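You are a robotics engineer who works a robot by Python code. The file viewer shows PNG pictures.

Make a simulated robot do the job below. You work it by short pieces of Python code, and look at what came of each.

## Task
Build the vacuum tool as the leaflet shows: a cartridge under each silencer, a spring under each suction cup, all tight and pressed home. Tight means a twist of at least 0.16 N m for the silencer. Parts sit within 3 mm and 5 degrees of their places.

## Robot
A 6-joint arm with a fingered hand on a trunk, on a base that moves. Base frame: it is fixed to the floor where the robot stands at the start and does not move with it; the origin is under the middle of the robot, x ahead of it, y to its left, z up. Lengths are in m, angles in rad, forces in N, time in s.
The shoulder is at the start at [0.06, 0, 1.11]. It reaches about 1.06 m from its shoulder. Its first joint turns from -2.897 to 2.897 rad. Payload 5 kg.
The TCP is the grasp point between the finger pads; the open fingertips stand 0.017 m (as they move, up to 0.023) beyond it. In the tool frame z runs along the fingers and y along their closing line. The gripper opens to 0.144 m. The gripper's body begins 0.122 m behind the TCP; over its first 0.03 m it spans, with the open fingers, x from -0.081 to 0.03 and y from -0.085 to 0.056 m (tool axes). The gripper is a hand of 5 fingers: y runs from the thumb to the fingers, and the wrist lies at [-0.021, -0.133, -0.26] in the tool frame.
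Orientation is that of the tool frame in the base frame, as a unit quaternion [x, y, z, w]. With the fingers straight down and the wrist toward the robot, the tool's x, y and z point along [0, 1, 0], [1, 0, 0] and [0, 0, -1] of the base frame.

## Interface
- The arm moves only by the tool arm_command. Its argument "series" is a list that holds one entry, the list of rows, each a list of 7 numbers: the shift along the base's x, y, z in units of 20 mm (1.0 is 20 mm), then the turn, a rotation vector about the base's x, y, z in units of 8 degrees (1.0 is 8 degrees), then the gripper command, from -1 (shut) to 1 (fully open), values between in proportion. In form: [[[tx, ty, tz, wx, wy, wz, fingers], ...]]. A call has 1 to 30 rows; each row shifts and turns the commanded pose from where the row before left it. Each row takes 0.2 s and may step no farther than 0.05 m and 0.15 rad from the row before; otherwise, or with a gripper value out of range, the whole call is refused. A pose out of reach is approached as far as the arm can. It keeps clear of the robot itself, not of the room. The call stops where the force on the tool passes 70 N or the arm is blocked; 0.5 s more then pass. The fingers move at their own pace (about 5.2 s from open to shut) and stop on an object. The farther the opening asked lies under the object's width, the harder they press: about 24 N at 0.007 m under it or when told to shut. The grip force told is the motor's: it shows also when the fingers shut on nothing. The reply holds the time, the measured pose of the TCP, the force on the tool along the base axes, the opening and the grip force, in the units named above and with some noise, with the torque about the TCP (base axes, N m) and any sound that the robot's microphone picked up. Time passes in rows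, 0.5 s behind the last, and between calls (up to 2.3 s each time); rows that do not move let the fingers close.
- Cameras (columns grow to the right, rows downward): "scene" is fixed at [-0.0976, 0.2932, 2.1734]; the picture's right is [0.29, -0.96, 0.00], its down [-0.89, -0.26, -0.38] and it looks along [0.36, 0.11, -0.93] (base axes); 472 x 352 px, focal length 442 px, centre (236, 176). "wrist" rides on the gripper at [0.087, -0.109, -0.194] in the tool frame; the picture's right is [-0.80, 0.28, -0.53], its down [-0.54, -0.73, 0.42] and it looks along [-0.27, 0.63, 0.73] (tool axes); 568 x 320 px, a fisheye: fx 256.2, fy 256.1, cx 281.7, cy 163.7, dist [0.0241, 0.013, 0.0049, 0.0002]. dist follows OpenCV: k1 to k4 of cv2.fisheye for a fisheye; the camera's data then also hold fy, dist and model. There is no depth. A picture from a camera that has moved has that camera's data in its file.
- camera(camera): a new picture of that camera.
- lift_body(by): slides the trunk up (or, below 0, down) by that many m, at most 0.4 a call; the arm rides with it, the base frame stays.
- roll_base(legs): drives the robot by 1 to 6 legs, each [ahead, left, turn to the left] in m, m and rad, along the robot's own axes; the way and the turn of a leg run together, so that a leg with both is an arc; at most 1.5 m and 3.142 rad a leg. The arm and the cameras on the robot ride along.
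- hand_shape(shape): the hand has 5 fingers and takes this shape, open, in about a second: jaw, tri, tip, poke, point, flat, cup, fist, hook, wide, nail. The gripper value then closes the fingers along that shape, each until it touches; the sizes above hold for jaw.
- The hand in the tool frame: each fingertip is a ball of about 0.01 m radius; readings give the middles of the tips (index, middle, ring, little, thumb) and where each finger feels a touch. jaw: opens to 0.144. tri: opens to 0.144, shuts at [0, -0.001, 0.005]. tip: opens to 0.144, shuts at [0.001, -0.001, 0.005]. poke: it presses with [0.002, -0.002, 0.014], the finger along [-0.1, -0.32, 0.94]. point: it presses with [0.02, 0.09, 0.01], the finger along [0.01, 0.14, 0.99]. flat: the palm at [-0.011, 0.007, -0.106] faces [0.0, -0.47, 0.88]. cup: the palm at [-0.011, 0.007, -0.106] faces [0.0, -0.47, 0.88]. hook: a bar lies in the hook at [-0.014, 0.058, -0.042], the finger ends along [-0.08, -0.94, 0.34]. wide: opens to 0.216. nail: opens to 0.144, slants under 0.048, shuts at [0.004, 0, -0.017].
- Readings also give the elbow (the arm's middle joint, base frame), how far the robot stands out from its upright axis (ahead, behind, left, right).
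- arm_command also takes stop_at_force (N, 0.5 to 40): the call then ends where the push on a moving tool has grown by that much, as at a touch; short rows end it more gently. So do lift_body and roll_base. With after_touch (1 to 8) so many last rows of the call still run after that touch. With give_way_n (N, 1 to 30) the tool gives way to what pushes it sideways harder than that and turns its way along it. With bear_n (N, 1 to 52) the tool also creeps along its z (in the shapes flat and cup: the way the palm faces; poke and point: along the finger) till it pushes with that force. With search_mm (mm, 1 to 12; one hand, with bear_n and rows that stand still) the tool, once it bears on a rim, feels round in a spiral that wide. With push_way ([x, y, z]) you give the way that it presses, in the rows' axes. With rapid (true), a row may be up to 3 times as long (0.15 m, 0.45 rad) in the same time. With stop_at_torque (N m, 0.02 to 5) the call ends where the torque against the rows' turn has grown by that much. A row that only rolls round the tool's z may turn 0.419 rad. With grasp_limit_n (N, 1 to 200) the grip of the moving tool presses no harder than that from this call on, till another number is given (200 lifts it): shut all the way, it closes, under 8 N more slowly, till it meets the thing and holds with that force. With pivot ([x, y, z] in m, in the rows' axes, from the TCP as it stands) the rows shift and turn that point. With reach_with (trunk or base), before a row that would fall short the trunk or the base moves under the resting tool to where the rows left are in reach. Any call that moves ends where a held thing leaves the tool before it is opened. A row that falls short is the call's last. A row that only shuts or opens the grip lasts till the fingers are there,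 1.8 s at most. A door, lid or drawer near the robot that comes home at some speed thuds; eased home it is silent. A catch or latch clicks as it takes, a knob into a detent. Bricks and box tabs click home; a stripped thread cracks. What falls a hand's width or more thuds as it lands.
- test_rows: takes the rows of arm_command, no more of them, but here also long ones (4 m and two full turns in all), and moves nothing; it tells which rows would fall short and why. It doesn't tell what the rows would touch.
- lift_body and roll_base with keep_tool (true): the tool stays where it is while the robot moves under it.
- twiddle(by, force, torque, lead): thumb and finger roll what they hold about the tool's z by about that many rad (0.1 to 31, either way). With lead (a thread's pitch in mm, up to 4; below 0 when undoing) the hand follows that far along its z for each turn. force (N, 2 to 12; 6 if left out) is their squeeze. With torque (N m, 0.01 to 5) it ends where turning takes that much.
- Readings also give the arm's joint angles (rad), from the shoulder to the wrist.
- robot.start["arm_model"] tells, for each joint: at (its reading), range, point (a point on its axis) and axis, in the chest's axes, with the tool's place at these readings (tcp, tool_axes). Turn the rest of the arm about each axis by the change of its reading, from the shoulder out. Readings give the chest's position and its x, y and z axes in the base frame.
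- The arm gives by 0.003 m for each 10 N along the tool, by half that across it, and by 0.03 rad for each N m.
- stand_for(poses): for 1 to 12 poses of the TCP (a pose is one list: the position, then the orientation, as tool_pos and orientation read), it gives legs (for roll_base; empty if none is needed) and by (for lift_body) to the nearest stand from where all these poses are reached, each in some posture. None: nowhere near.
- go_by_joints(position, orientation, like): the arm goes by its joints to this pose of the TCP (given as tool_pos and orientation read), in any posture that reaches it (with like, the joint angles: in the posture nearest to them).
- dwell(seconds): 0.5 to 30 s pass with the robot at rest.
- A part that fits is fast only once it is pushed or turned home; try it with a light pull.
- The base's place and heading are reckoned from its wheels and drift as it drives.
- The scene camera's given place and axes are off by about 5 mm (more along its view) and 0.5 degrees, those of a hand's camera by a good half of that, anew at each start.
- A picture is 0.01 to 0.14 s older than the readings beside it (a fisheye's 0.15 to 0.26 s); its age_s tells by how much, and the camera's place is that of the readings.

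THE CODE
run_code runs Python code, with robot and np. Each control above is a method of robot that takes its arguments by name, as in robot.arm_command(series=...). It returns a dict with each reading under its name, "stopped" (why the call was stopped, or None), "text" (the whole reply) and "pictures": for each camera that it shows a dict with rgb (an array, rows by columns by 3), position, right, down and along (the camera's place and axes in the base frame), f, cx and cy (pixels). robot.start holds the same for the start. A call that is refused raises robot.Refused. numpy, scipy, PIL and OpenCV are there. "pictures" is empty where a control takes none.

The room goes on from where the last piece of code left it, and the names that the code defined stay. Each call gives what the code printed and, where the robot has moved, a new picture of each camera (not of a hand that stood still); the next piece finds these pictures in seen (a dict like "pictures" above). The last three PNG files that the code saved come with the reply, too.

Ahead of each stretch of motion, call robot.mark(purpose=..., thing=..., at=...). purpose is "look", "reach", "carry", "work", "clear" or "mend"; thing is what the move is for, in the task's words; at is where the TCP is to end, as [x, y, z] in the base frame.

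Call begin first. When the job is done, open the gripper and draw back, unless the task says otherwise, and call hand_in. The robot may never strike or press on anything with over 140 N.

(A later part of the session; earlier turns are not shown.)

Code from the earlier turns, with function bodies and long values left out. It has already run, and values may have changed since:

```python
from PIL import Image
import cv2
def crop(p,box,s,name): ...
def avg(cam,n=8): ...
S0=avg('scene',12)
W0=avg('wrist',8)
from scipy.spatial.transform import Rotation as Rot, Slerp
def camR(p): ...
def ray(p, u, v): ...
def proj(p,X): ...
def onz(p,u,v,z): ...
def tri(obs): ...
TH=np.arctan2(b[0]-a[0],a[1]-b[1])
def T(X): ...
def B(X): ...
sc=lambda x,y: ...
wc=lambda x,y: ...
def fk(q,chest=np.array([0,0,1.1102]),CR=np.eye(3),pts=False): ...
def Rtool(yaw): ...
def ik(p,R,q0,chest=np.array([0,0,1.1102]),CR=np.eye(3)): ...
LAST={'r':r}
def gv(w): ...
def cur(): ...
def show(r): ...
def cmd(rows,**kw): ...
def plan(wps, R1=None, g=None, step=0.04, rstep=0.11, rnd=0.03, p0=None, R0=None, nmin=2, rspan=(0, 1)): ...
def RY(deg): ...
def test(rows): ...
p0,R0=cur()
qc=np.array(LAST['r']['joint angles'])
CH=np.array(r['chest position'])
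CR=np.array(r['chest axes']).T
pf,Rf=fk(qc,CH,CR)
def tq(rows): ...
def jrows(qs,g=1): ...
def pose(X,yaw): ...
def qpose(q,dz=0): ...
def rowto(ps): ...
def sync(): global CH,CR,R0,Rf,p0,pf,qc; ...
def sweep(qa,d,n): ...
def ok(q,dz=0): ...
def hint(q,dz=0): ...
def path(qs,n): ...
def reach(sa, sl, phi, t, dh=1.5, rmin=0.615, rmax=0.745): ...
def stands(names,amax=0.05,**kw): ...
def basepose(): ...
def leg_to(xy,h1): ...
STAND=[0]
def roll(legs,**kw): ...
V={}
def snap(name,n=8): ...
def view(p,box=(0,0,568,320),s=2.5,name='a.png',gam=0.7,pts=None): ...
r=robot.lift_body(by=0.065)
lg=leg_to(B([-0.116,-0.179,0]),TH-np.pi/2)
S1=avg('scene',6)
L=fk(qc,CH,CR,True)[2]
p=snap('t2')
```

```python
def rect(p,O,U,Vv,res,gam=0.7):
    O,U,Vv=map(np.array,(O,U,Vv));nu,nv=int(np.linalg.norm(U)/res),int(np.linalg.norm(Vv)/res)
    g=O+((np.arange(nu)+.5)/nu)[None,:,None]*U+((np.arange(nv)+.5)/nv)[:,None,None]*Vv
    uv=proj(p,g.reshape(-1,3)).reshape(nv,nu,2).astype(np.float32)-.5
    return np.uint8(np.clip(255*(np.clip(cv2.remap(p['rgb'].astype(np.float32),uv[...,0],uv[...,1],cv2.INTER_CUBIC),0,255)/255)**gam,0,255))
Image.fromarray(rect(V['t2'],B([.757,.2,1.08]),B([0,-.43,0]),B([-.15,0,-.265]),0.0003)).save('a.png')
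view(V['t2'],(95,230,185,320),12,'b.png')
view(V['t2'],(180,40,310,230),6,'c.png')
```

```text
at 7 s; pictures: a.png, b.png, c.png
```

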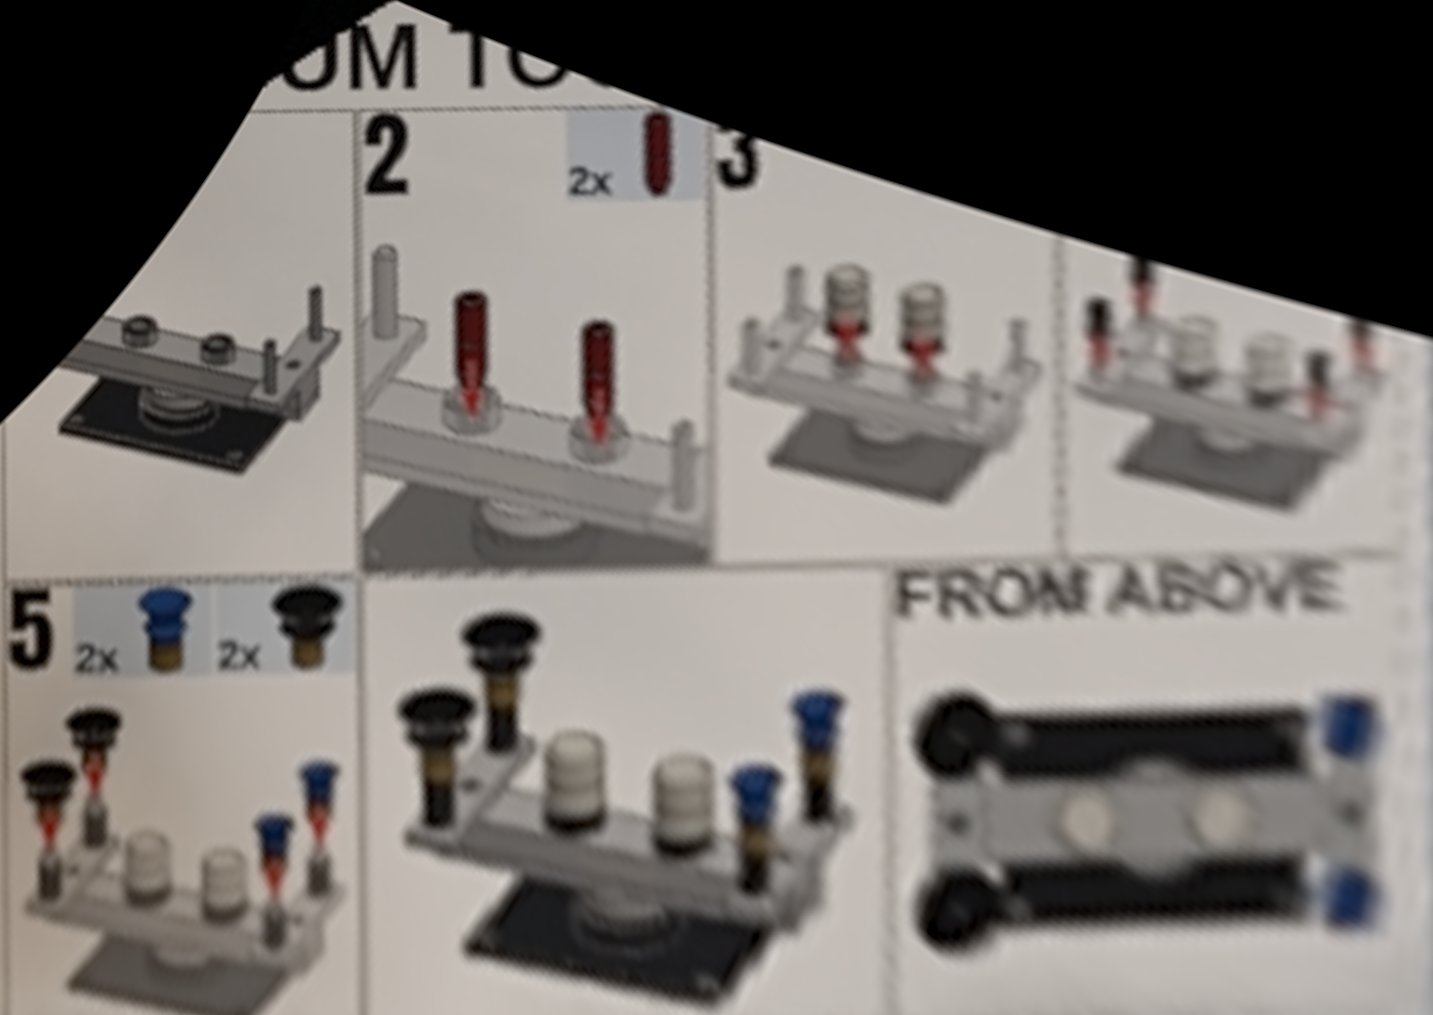

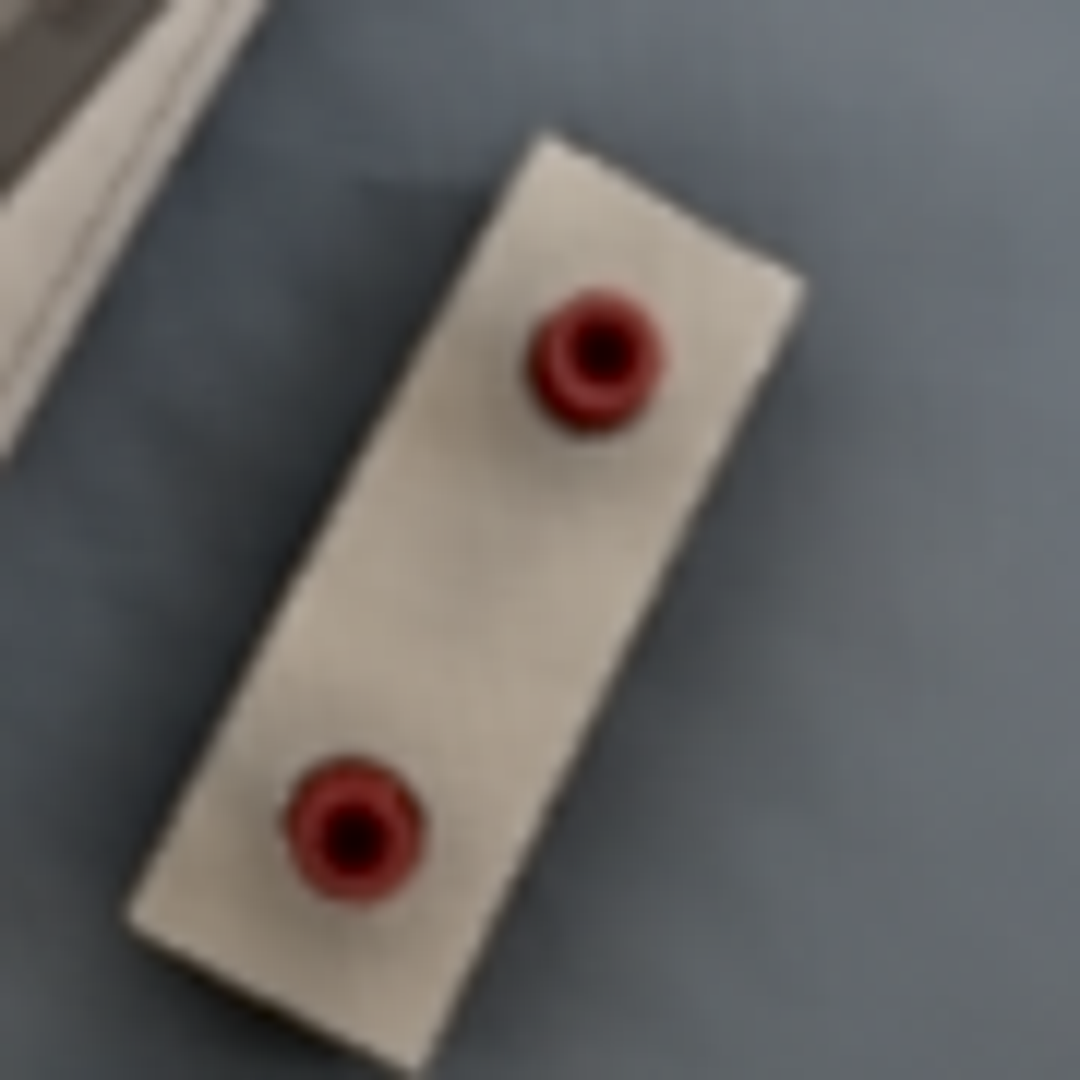

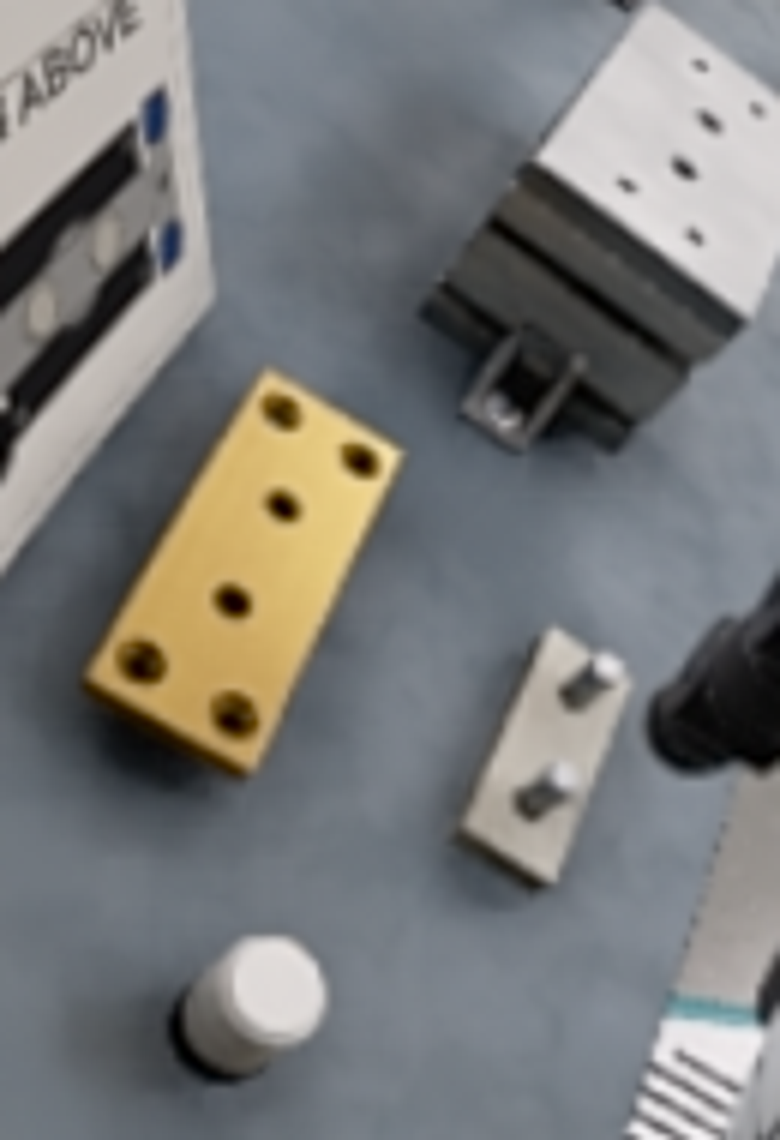

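```python
OBS={}
def ob(v,box,s,**k):
    for n,(x,y) in k.items(): OBS[(v,n)]=(box[0]+x/s,box[1]+y/s)
ob('t1',(195,0),9,cart1=(281,872),cart2=(478,826),bFL=(131,898),bNL=(203,1022),bNR=(541,921),g1=(937,756),g2=(1001,832),g3=(1030,768),g4=(1097,747),g5=(1121,698),g6=(1178,770),sil1=(959,954))
ob('t2',(95,230),12,cart1=(354,840),cart2=(603,352),bFL=(124,915),bNR=(808,285),bFR=(545,128))
ob('t2',(180,40),6,g1=(142,661),g2=(235,715),g3=(233,601),g4=(283,507),g5=(281,412),g6=(360,461),sil1=(274,990))
ob('t1',(35,80),8,portL=(577,588),portR=(883,473),sL=(260,719),sR=(1148,389),pNL=(520,974),pNR=(1059,732),FR=(1109,116),NR=(1297,443),FL=(157,400),NL=(303,830),cL1=(112,486),cL2=(239,438),cL3=(441,978),cL4=(314,1034),cR1=(985,206),cR3=(1319,589),cR4=(1219,634))
def TRI(n,vs=None):
    return tri([(V[v],*OBS[(v,m)]) for (v,m) in OBS if m==n and (vs is None or v in vs)])
for n in ['cart1','cart2','bFL','bNR','g1','g3','g6','sil1']:
    X,e=TRI(n);print(n,T(X),e)
WOFF=np.array([-0.021,-0.133,-0.26])
def pocket(X,yaw):
    sync();w=X+RY(yaw)@WOFF;s=CH+CR@np.array([0.0619,-0.0023,0]);d=CR.T@(w-s)
    q,e=ik(X+(pf-p0),RY(yaw),qc,CH,CR);return q.round(3),round(e,4),round(float(np.hypot(*d[:2])),3)
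def bestyaw(X,y0=-32,q0=-2.32):
    from scipy.optimize import minimize_scalar
    return minimize_scalar(lambda y:(pocket(X,y)[0][0]-q0)**2+1e-7*(y-y0)**2,bounds=(y0-25,y0+25),method='bounded').x
def planw(X,yaw,g=None,step=0.035,rstep=0.11):
    p0,R0=cur();R1=RY(yaw);g=LAST['g'] if g is None else g
    w0=p0+R0@WOFF;w1=X+R1@WOFF;rv=Rot.from_matrix(R1@R0.T).as_rotvec()
    n=int(np.ceil(max(np.linalg.norm(X-p0)/step,np.linalg.norm(rv)/rstep)))+2
    w=np.array([min(1,(i+.7)/2.7,(n-i-.3)/2.7) for i in range(n)]);f=np.r_[0,np.cumsum(w)]/w.sum()
    P_=[w0+(w1-w0)*t-Rot.from_rotvec(rv*t).as_matrix()@R0@WOFF for t in f]
    return [list((P_[i+1]-P_[i])/.02)+list(rv*(f[i+1]-f[i])/np.radians(8))+[g] for i in range(n)]
X,_=TRI('cart1')
for y in (-40,-32,-25): print(y,pocket(X,y),pocket(X+[0,0,.12],y))
rows=planw(X+[0,0,0.05],-32,gv(0.04),rstep=0.075);test(rows)
```

```text
cart1 [0.5384 0.2193 0.8733] [0.0013, 0.0013]
cart2 [0.5389 0.1596 0.8722] [0.0014, 0.0014]
bFL [0.556  0.2403 0.8493] [0.0005, 0.0005]
bNR [0.5212 0.1378 0.8506] [0.0013, 0.0013]
g1 [ 0.5472 -0.0536  0.8445] [0.0004, 0.0004]
g3 [ 0.5343 -0.0881  0.8478] [0.0005, 0.0005]
g6 [ 0.524  -0.1719  0.844 ] [0.0001, 0.0001]
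sil1 [0.4723 0.0256 0.8663] [0.0015, 0.0015]
-40 (array([-2.352,  1.263,  0.   ,  0.675, -1.109,  1.455,  1.309]), np.float64(0.0), 0.747) (array([-2.352,  1.122,  0.   ,  0.637, -1.148,  1.633,  1.124]), np.float64(0.0), 0.747)
-32 (array([-2.344,  1.172,  0.   ,  0.845, -1.078,  1.269,  1.319]), np.float64(0.0), 0.729) (array([-2.344,  1.023,  0.   ,  0.817, -1.086,  1.438,  1.134]), np.float64(0.0), 0.729)
-25 (array([-2.334,  1.112,  0.   ,  0.958, -1.059,  1.124,  1.306]), np.float64(0.0), 0.714) (array([-2.334,  0.957,  0.   ,  0.934, -1.042,  1.289,  1.114]), np.float64(0.0), 0.714)
16 rows: every row is in reach
fingertips at the last pose, as now bent (base frame): [[0.532, 0.336, 0.917], [0.45, 0.345, 0.991], [0.439, 0.326, 1.003], [0.434, 0.31, 1.012], [0.379, 0.38, 0.921]]
at 7 s; pictures: scene, wrist
```

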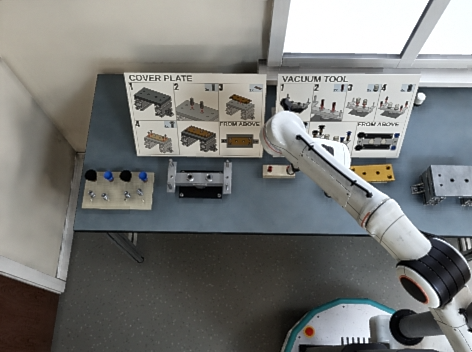

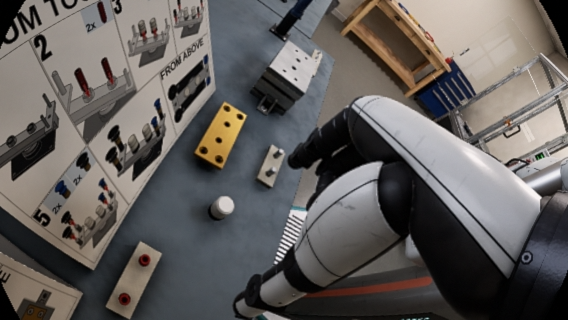

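```python
YAW=-30
robot.mark(purpose='reach',thing='cartridge',at=[float(x) for x in X-[0,0,0.004]])
r=cmd(planw(X+[0,0,0.04],YAW,gv(0.036),rstep=0.07));print(r['fingertips'],r['joint angles'],T(X+[0,0,.04]))
p=snap('c1');view(p);view(p,(200,140,330,270),9,'b.png',pts=np.array([X]+[cur()[0]+cur()[1]@np.array(r['fingertips'][i]) for i in (0,4)]))
```

```text
t 11.7 T [0.5376 0.2199 0.9147] yawT -29.9 zT [-0.001  0.002 -1.   ] F_T [-0.6 -0.4  0.7] M [0.03, 0.0, -0.02] w 0.0359 ff 0.2 stop None
   | joints allow a turn about the tool's z of: [0.175, 0.0]
[[0.0021, 0.0263, 0.006], [-0.0134, -0.0046, -0.0672], [-0.0349, -0.0098, -0.0797], [-0.052, -0.0122, -0.0874], [0.0, -0.0303, 0.0054]] [-2.339, 1.077, 0.0, 0.915, -1.066, 1.257, 1.274] [0.5384 0.2193 0.9133]
at 12 s; pictures: scene, wrist, a.png, b.png
```

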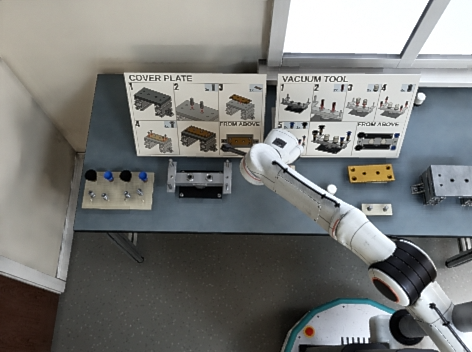

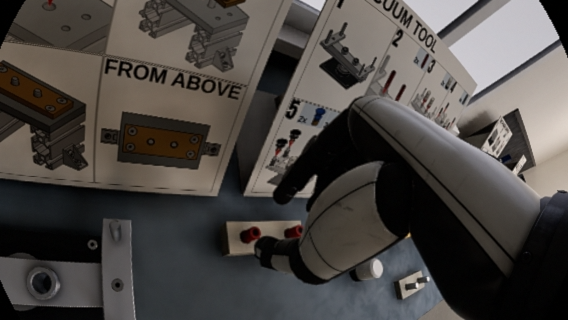

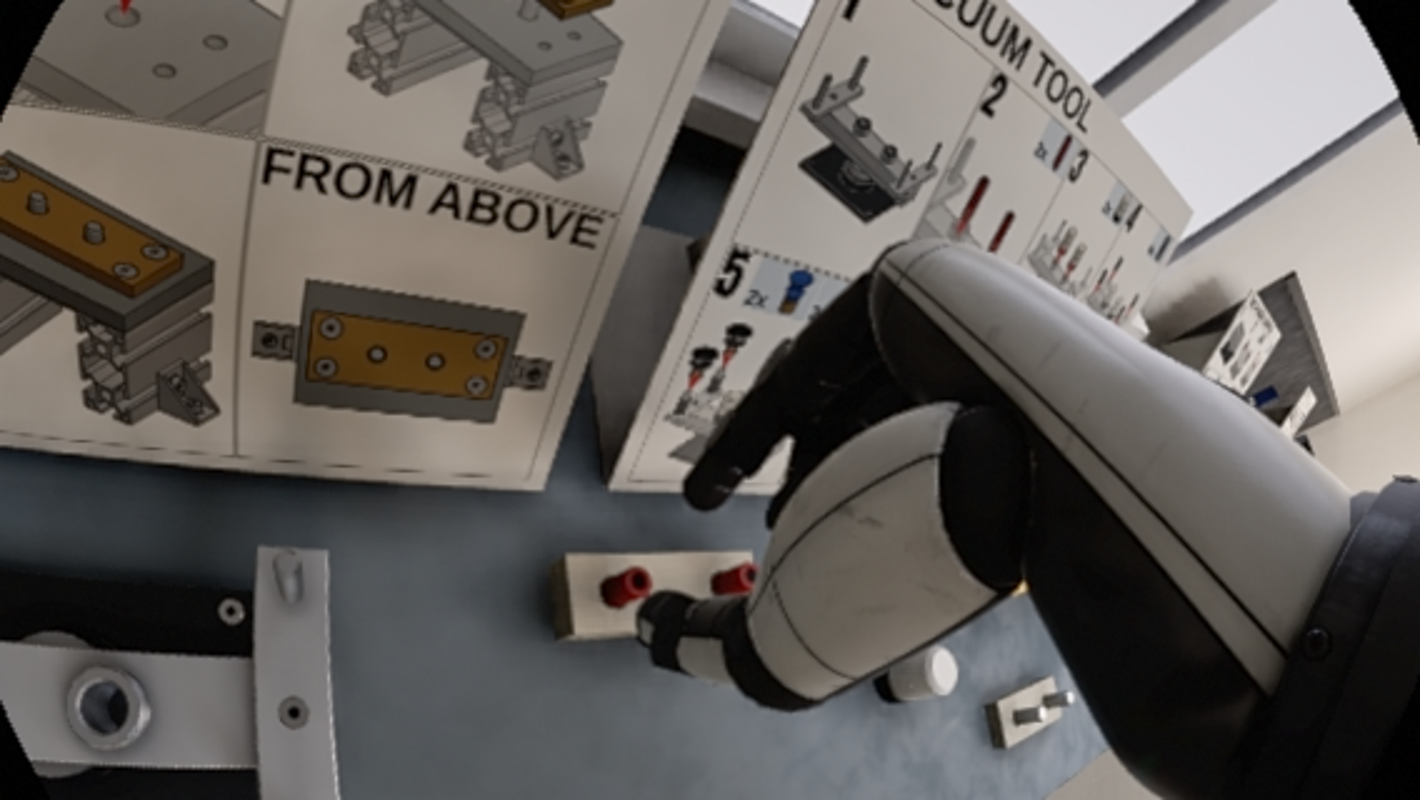

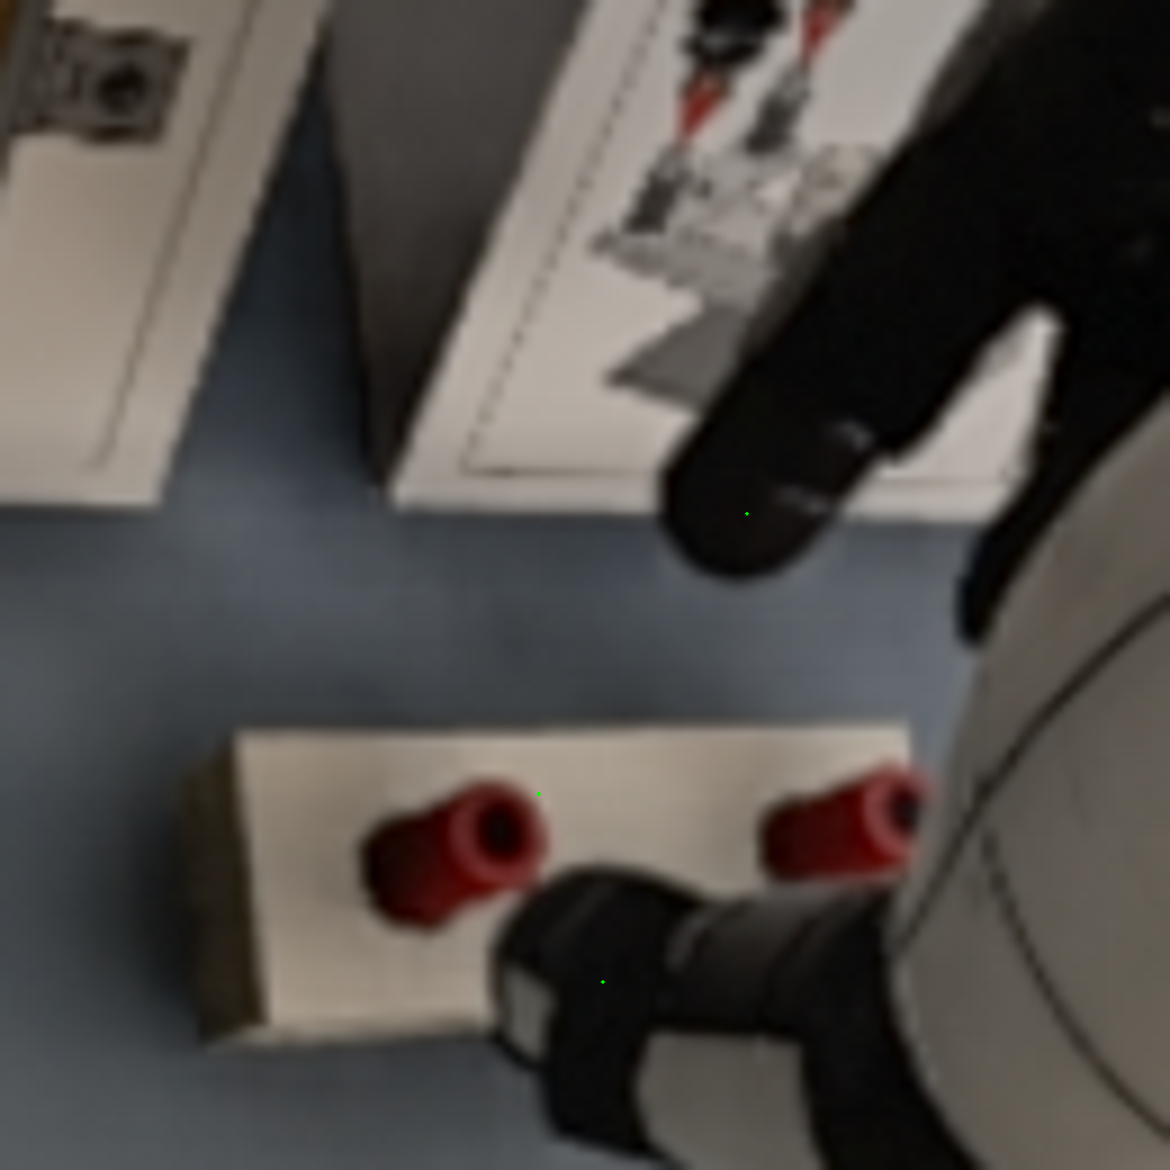

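```python
ob('c1',(200,140),9,cart1=(499,832),cart2=(904,812),bFL=(236,735),bNL=(268,1030),bFR=(908,721),L1BR=(158,503),L2BL=(390,505))
view(V['c1'],(0,200,150,320),9,'a.png')
view(V['c1'],(340,230,450,320),12,'b.png')
view(V['t2'],(0,220,120,320),10,'c.png')
```

```text
at 12 s; pictures: a.png, b.png, c.png
```

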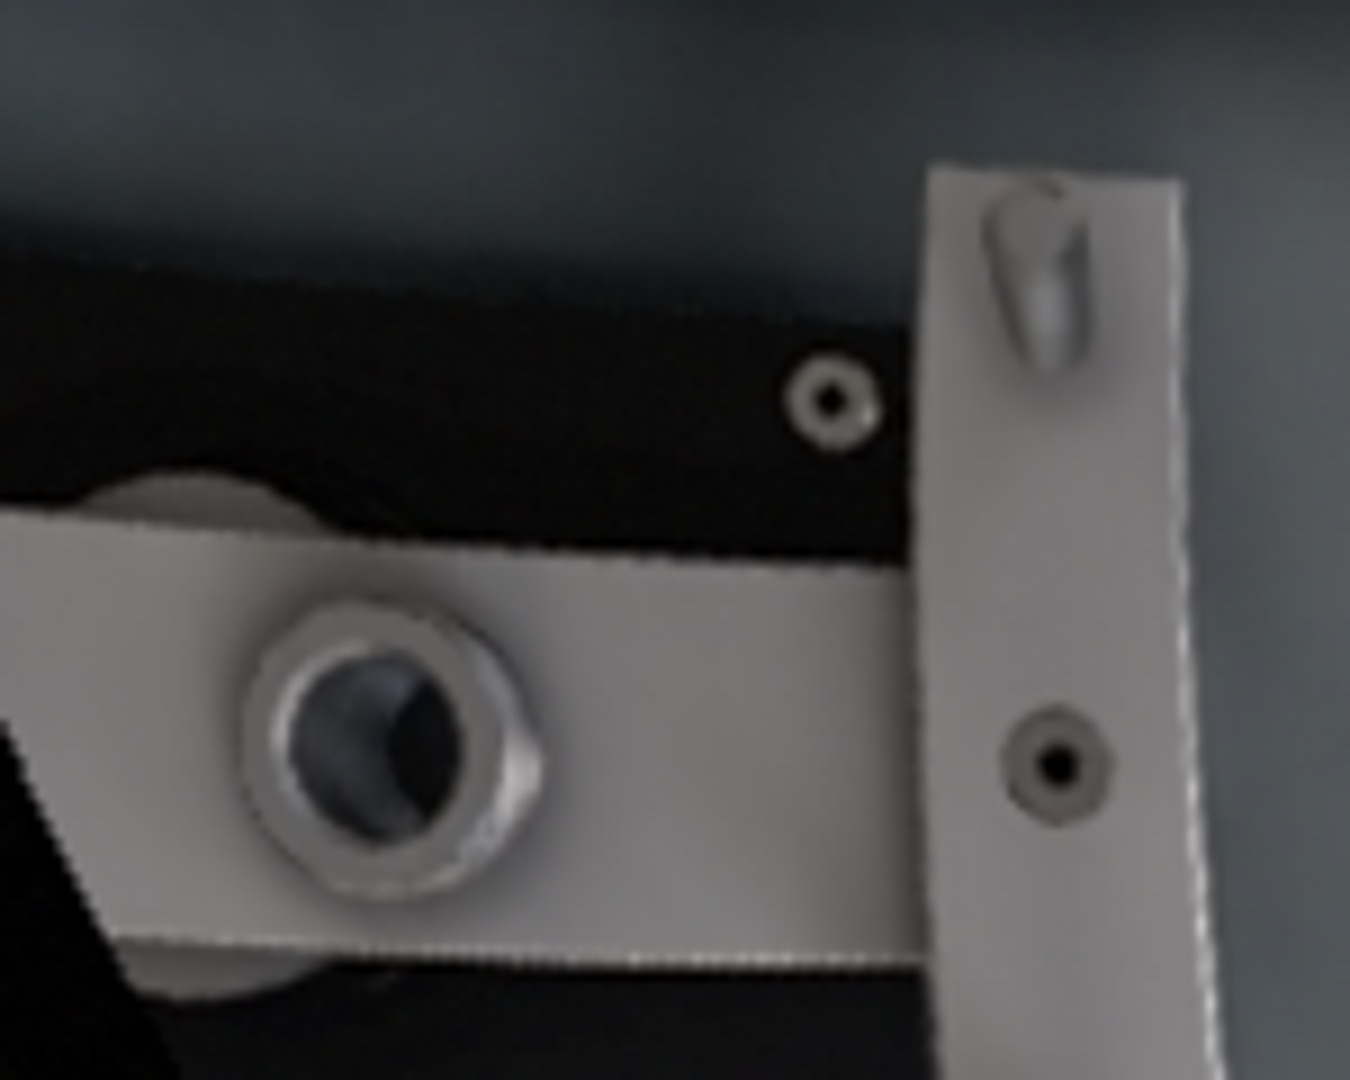

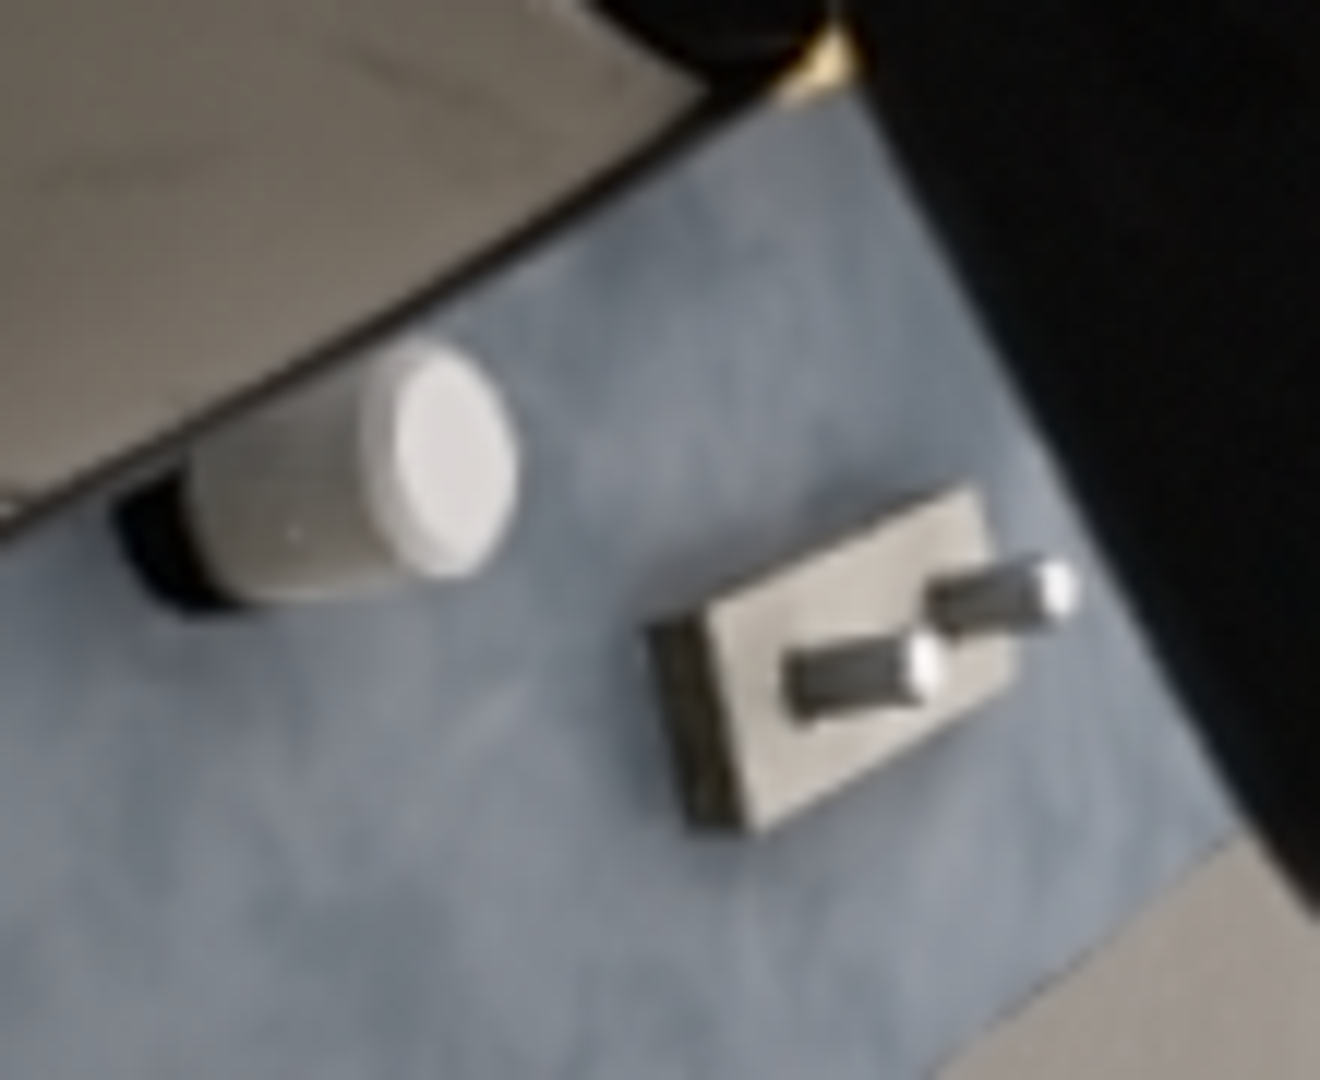

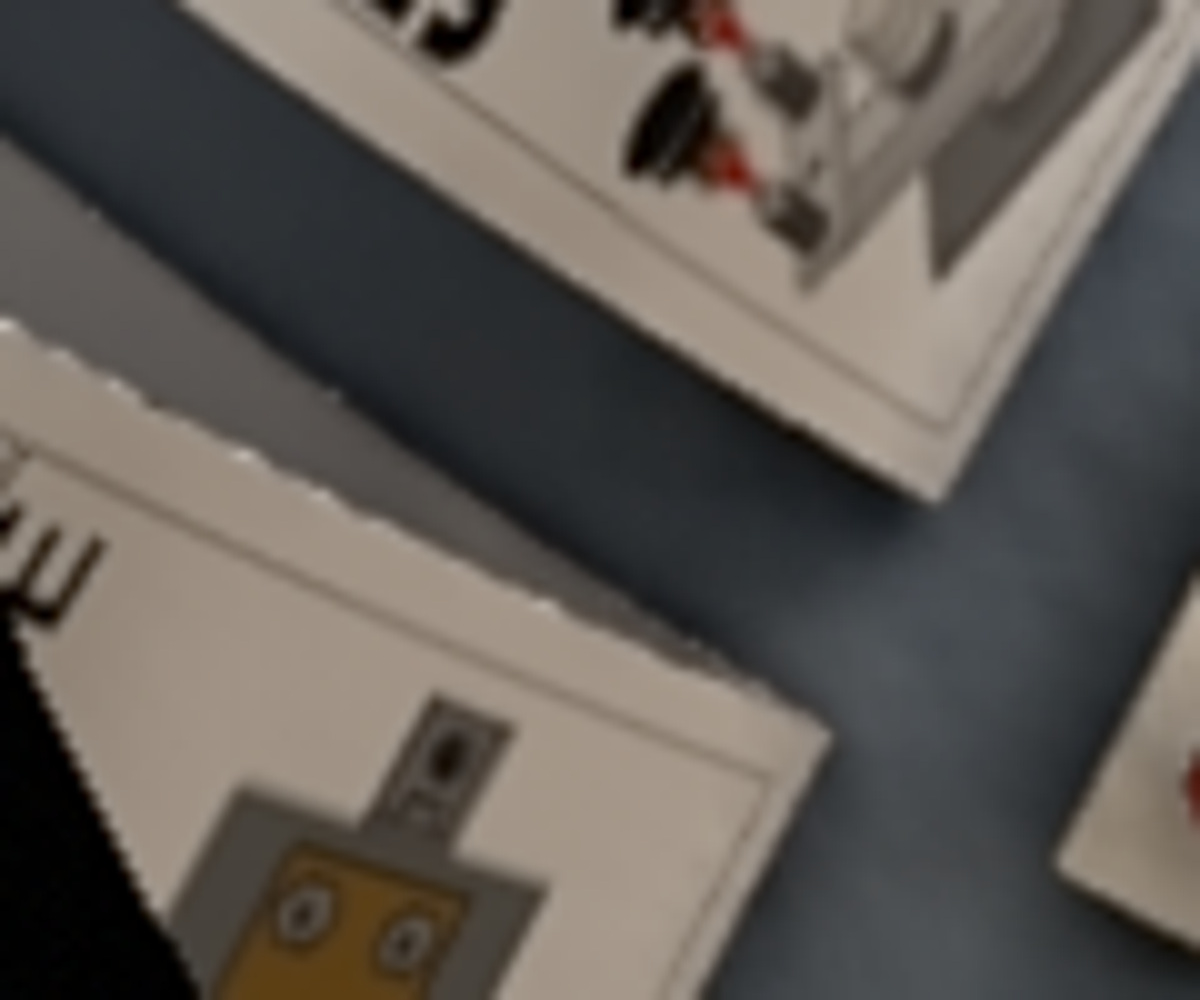

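```python
view(S0,(255,150,400,220),9.5,'a.png',1)
ims=[rect(V[v],B([.757,.23,1.09]),B([0,-.46,0]),B([-.16,0,-.28]),0.00065) for v in ('t1','t2','c1')]+[rect(S0,B([.757,.23,1.09]),B([0,-.46,0]),B([-.16,0,-.28]),0.00065)]
Image.fromarray(np.vstack([np.hstack(ims[:2]),np.hstack(ims[2:])])).save('b.png')
ps=[robot.camera(camera='wrist')['pictures']['wrist'] for i in range(6)]
print(np.array([p['position'] for p in ps]),np.array([p['along'] for p in ps]))
for v in ('t1','t2','c1'):
    p=V[v];R=Rot.from_quat(p['r']['orientation']).as_matrix();print((p['position']-p['r']['tool_pos'])@R,(R.T@camR(p)).T.ravel())
print(np.std(ps[0]['rgb'].astype(float)-ps[1]['rgb']))
```

```text
[[0.3745 0.468  1.1069]
 [0.3745 0.468  1.1069]
 [0.3745 0.468  1.1069]
 [0.3745 0.468  1.1069]
 [0.3745 0.468  1.1069]
 [0.3745 0.468  1.1069]] [[ 0.5422 -0.4098 -0.7335]
 [ 0.5422 -0.4098 -0.7335]
 [ 0.5422 -0.4098 -0.7335]
 [ 0.5422 -0.4098 -0.7335]
 [ 0.5422 -0.4098 -0.7335]
 [ 0.5422 -0.4098 -0.7335]]
[ 0.0861 -0.1082 -0.1925] [-0.7963  0.2837 -0.5343 -0.5424 -0.7259  0.423  -0.2679  0.6266  0.7319]
[ 0.0881 -0.1096 -0.1929] [-0.7962  0.2857 -0.5333 -0.5432 -0.7258  0.4221 -0.2665  0.6258  0.7331]
[ 0.0871 -0.1085 -0.1919] [-0.7973  0.2845 -0.5323 -0.5423 -0.7248  0.4248 -0.265   0.6274  0.7322]
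3.958664583385486
at 12 s; pictures: a.png, b.png
```

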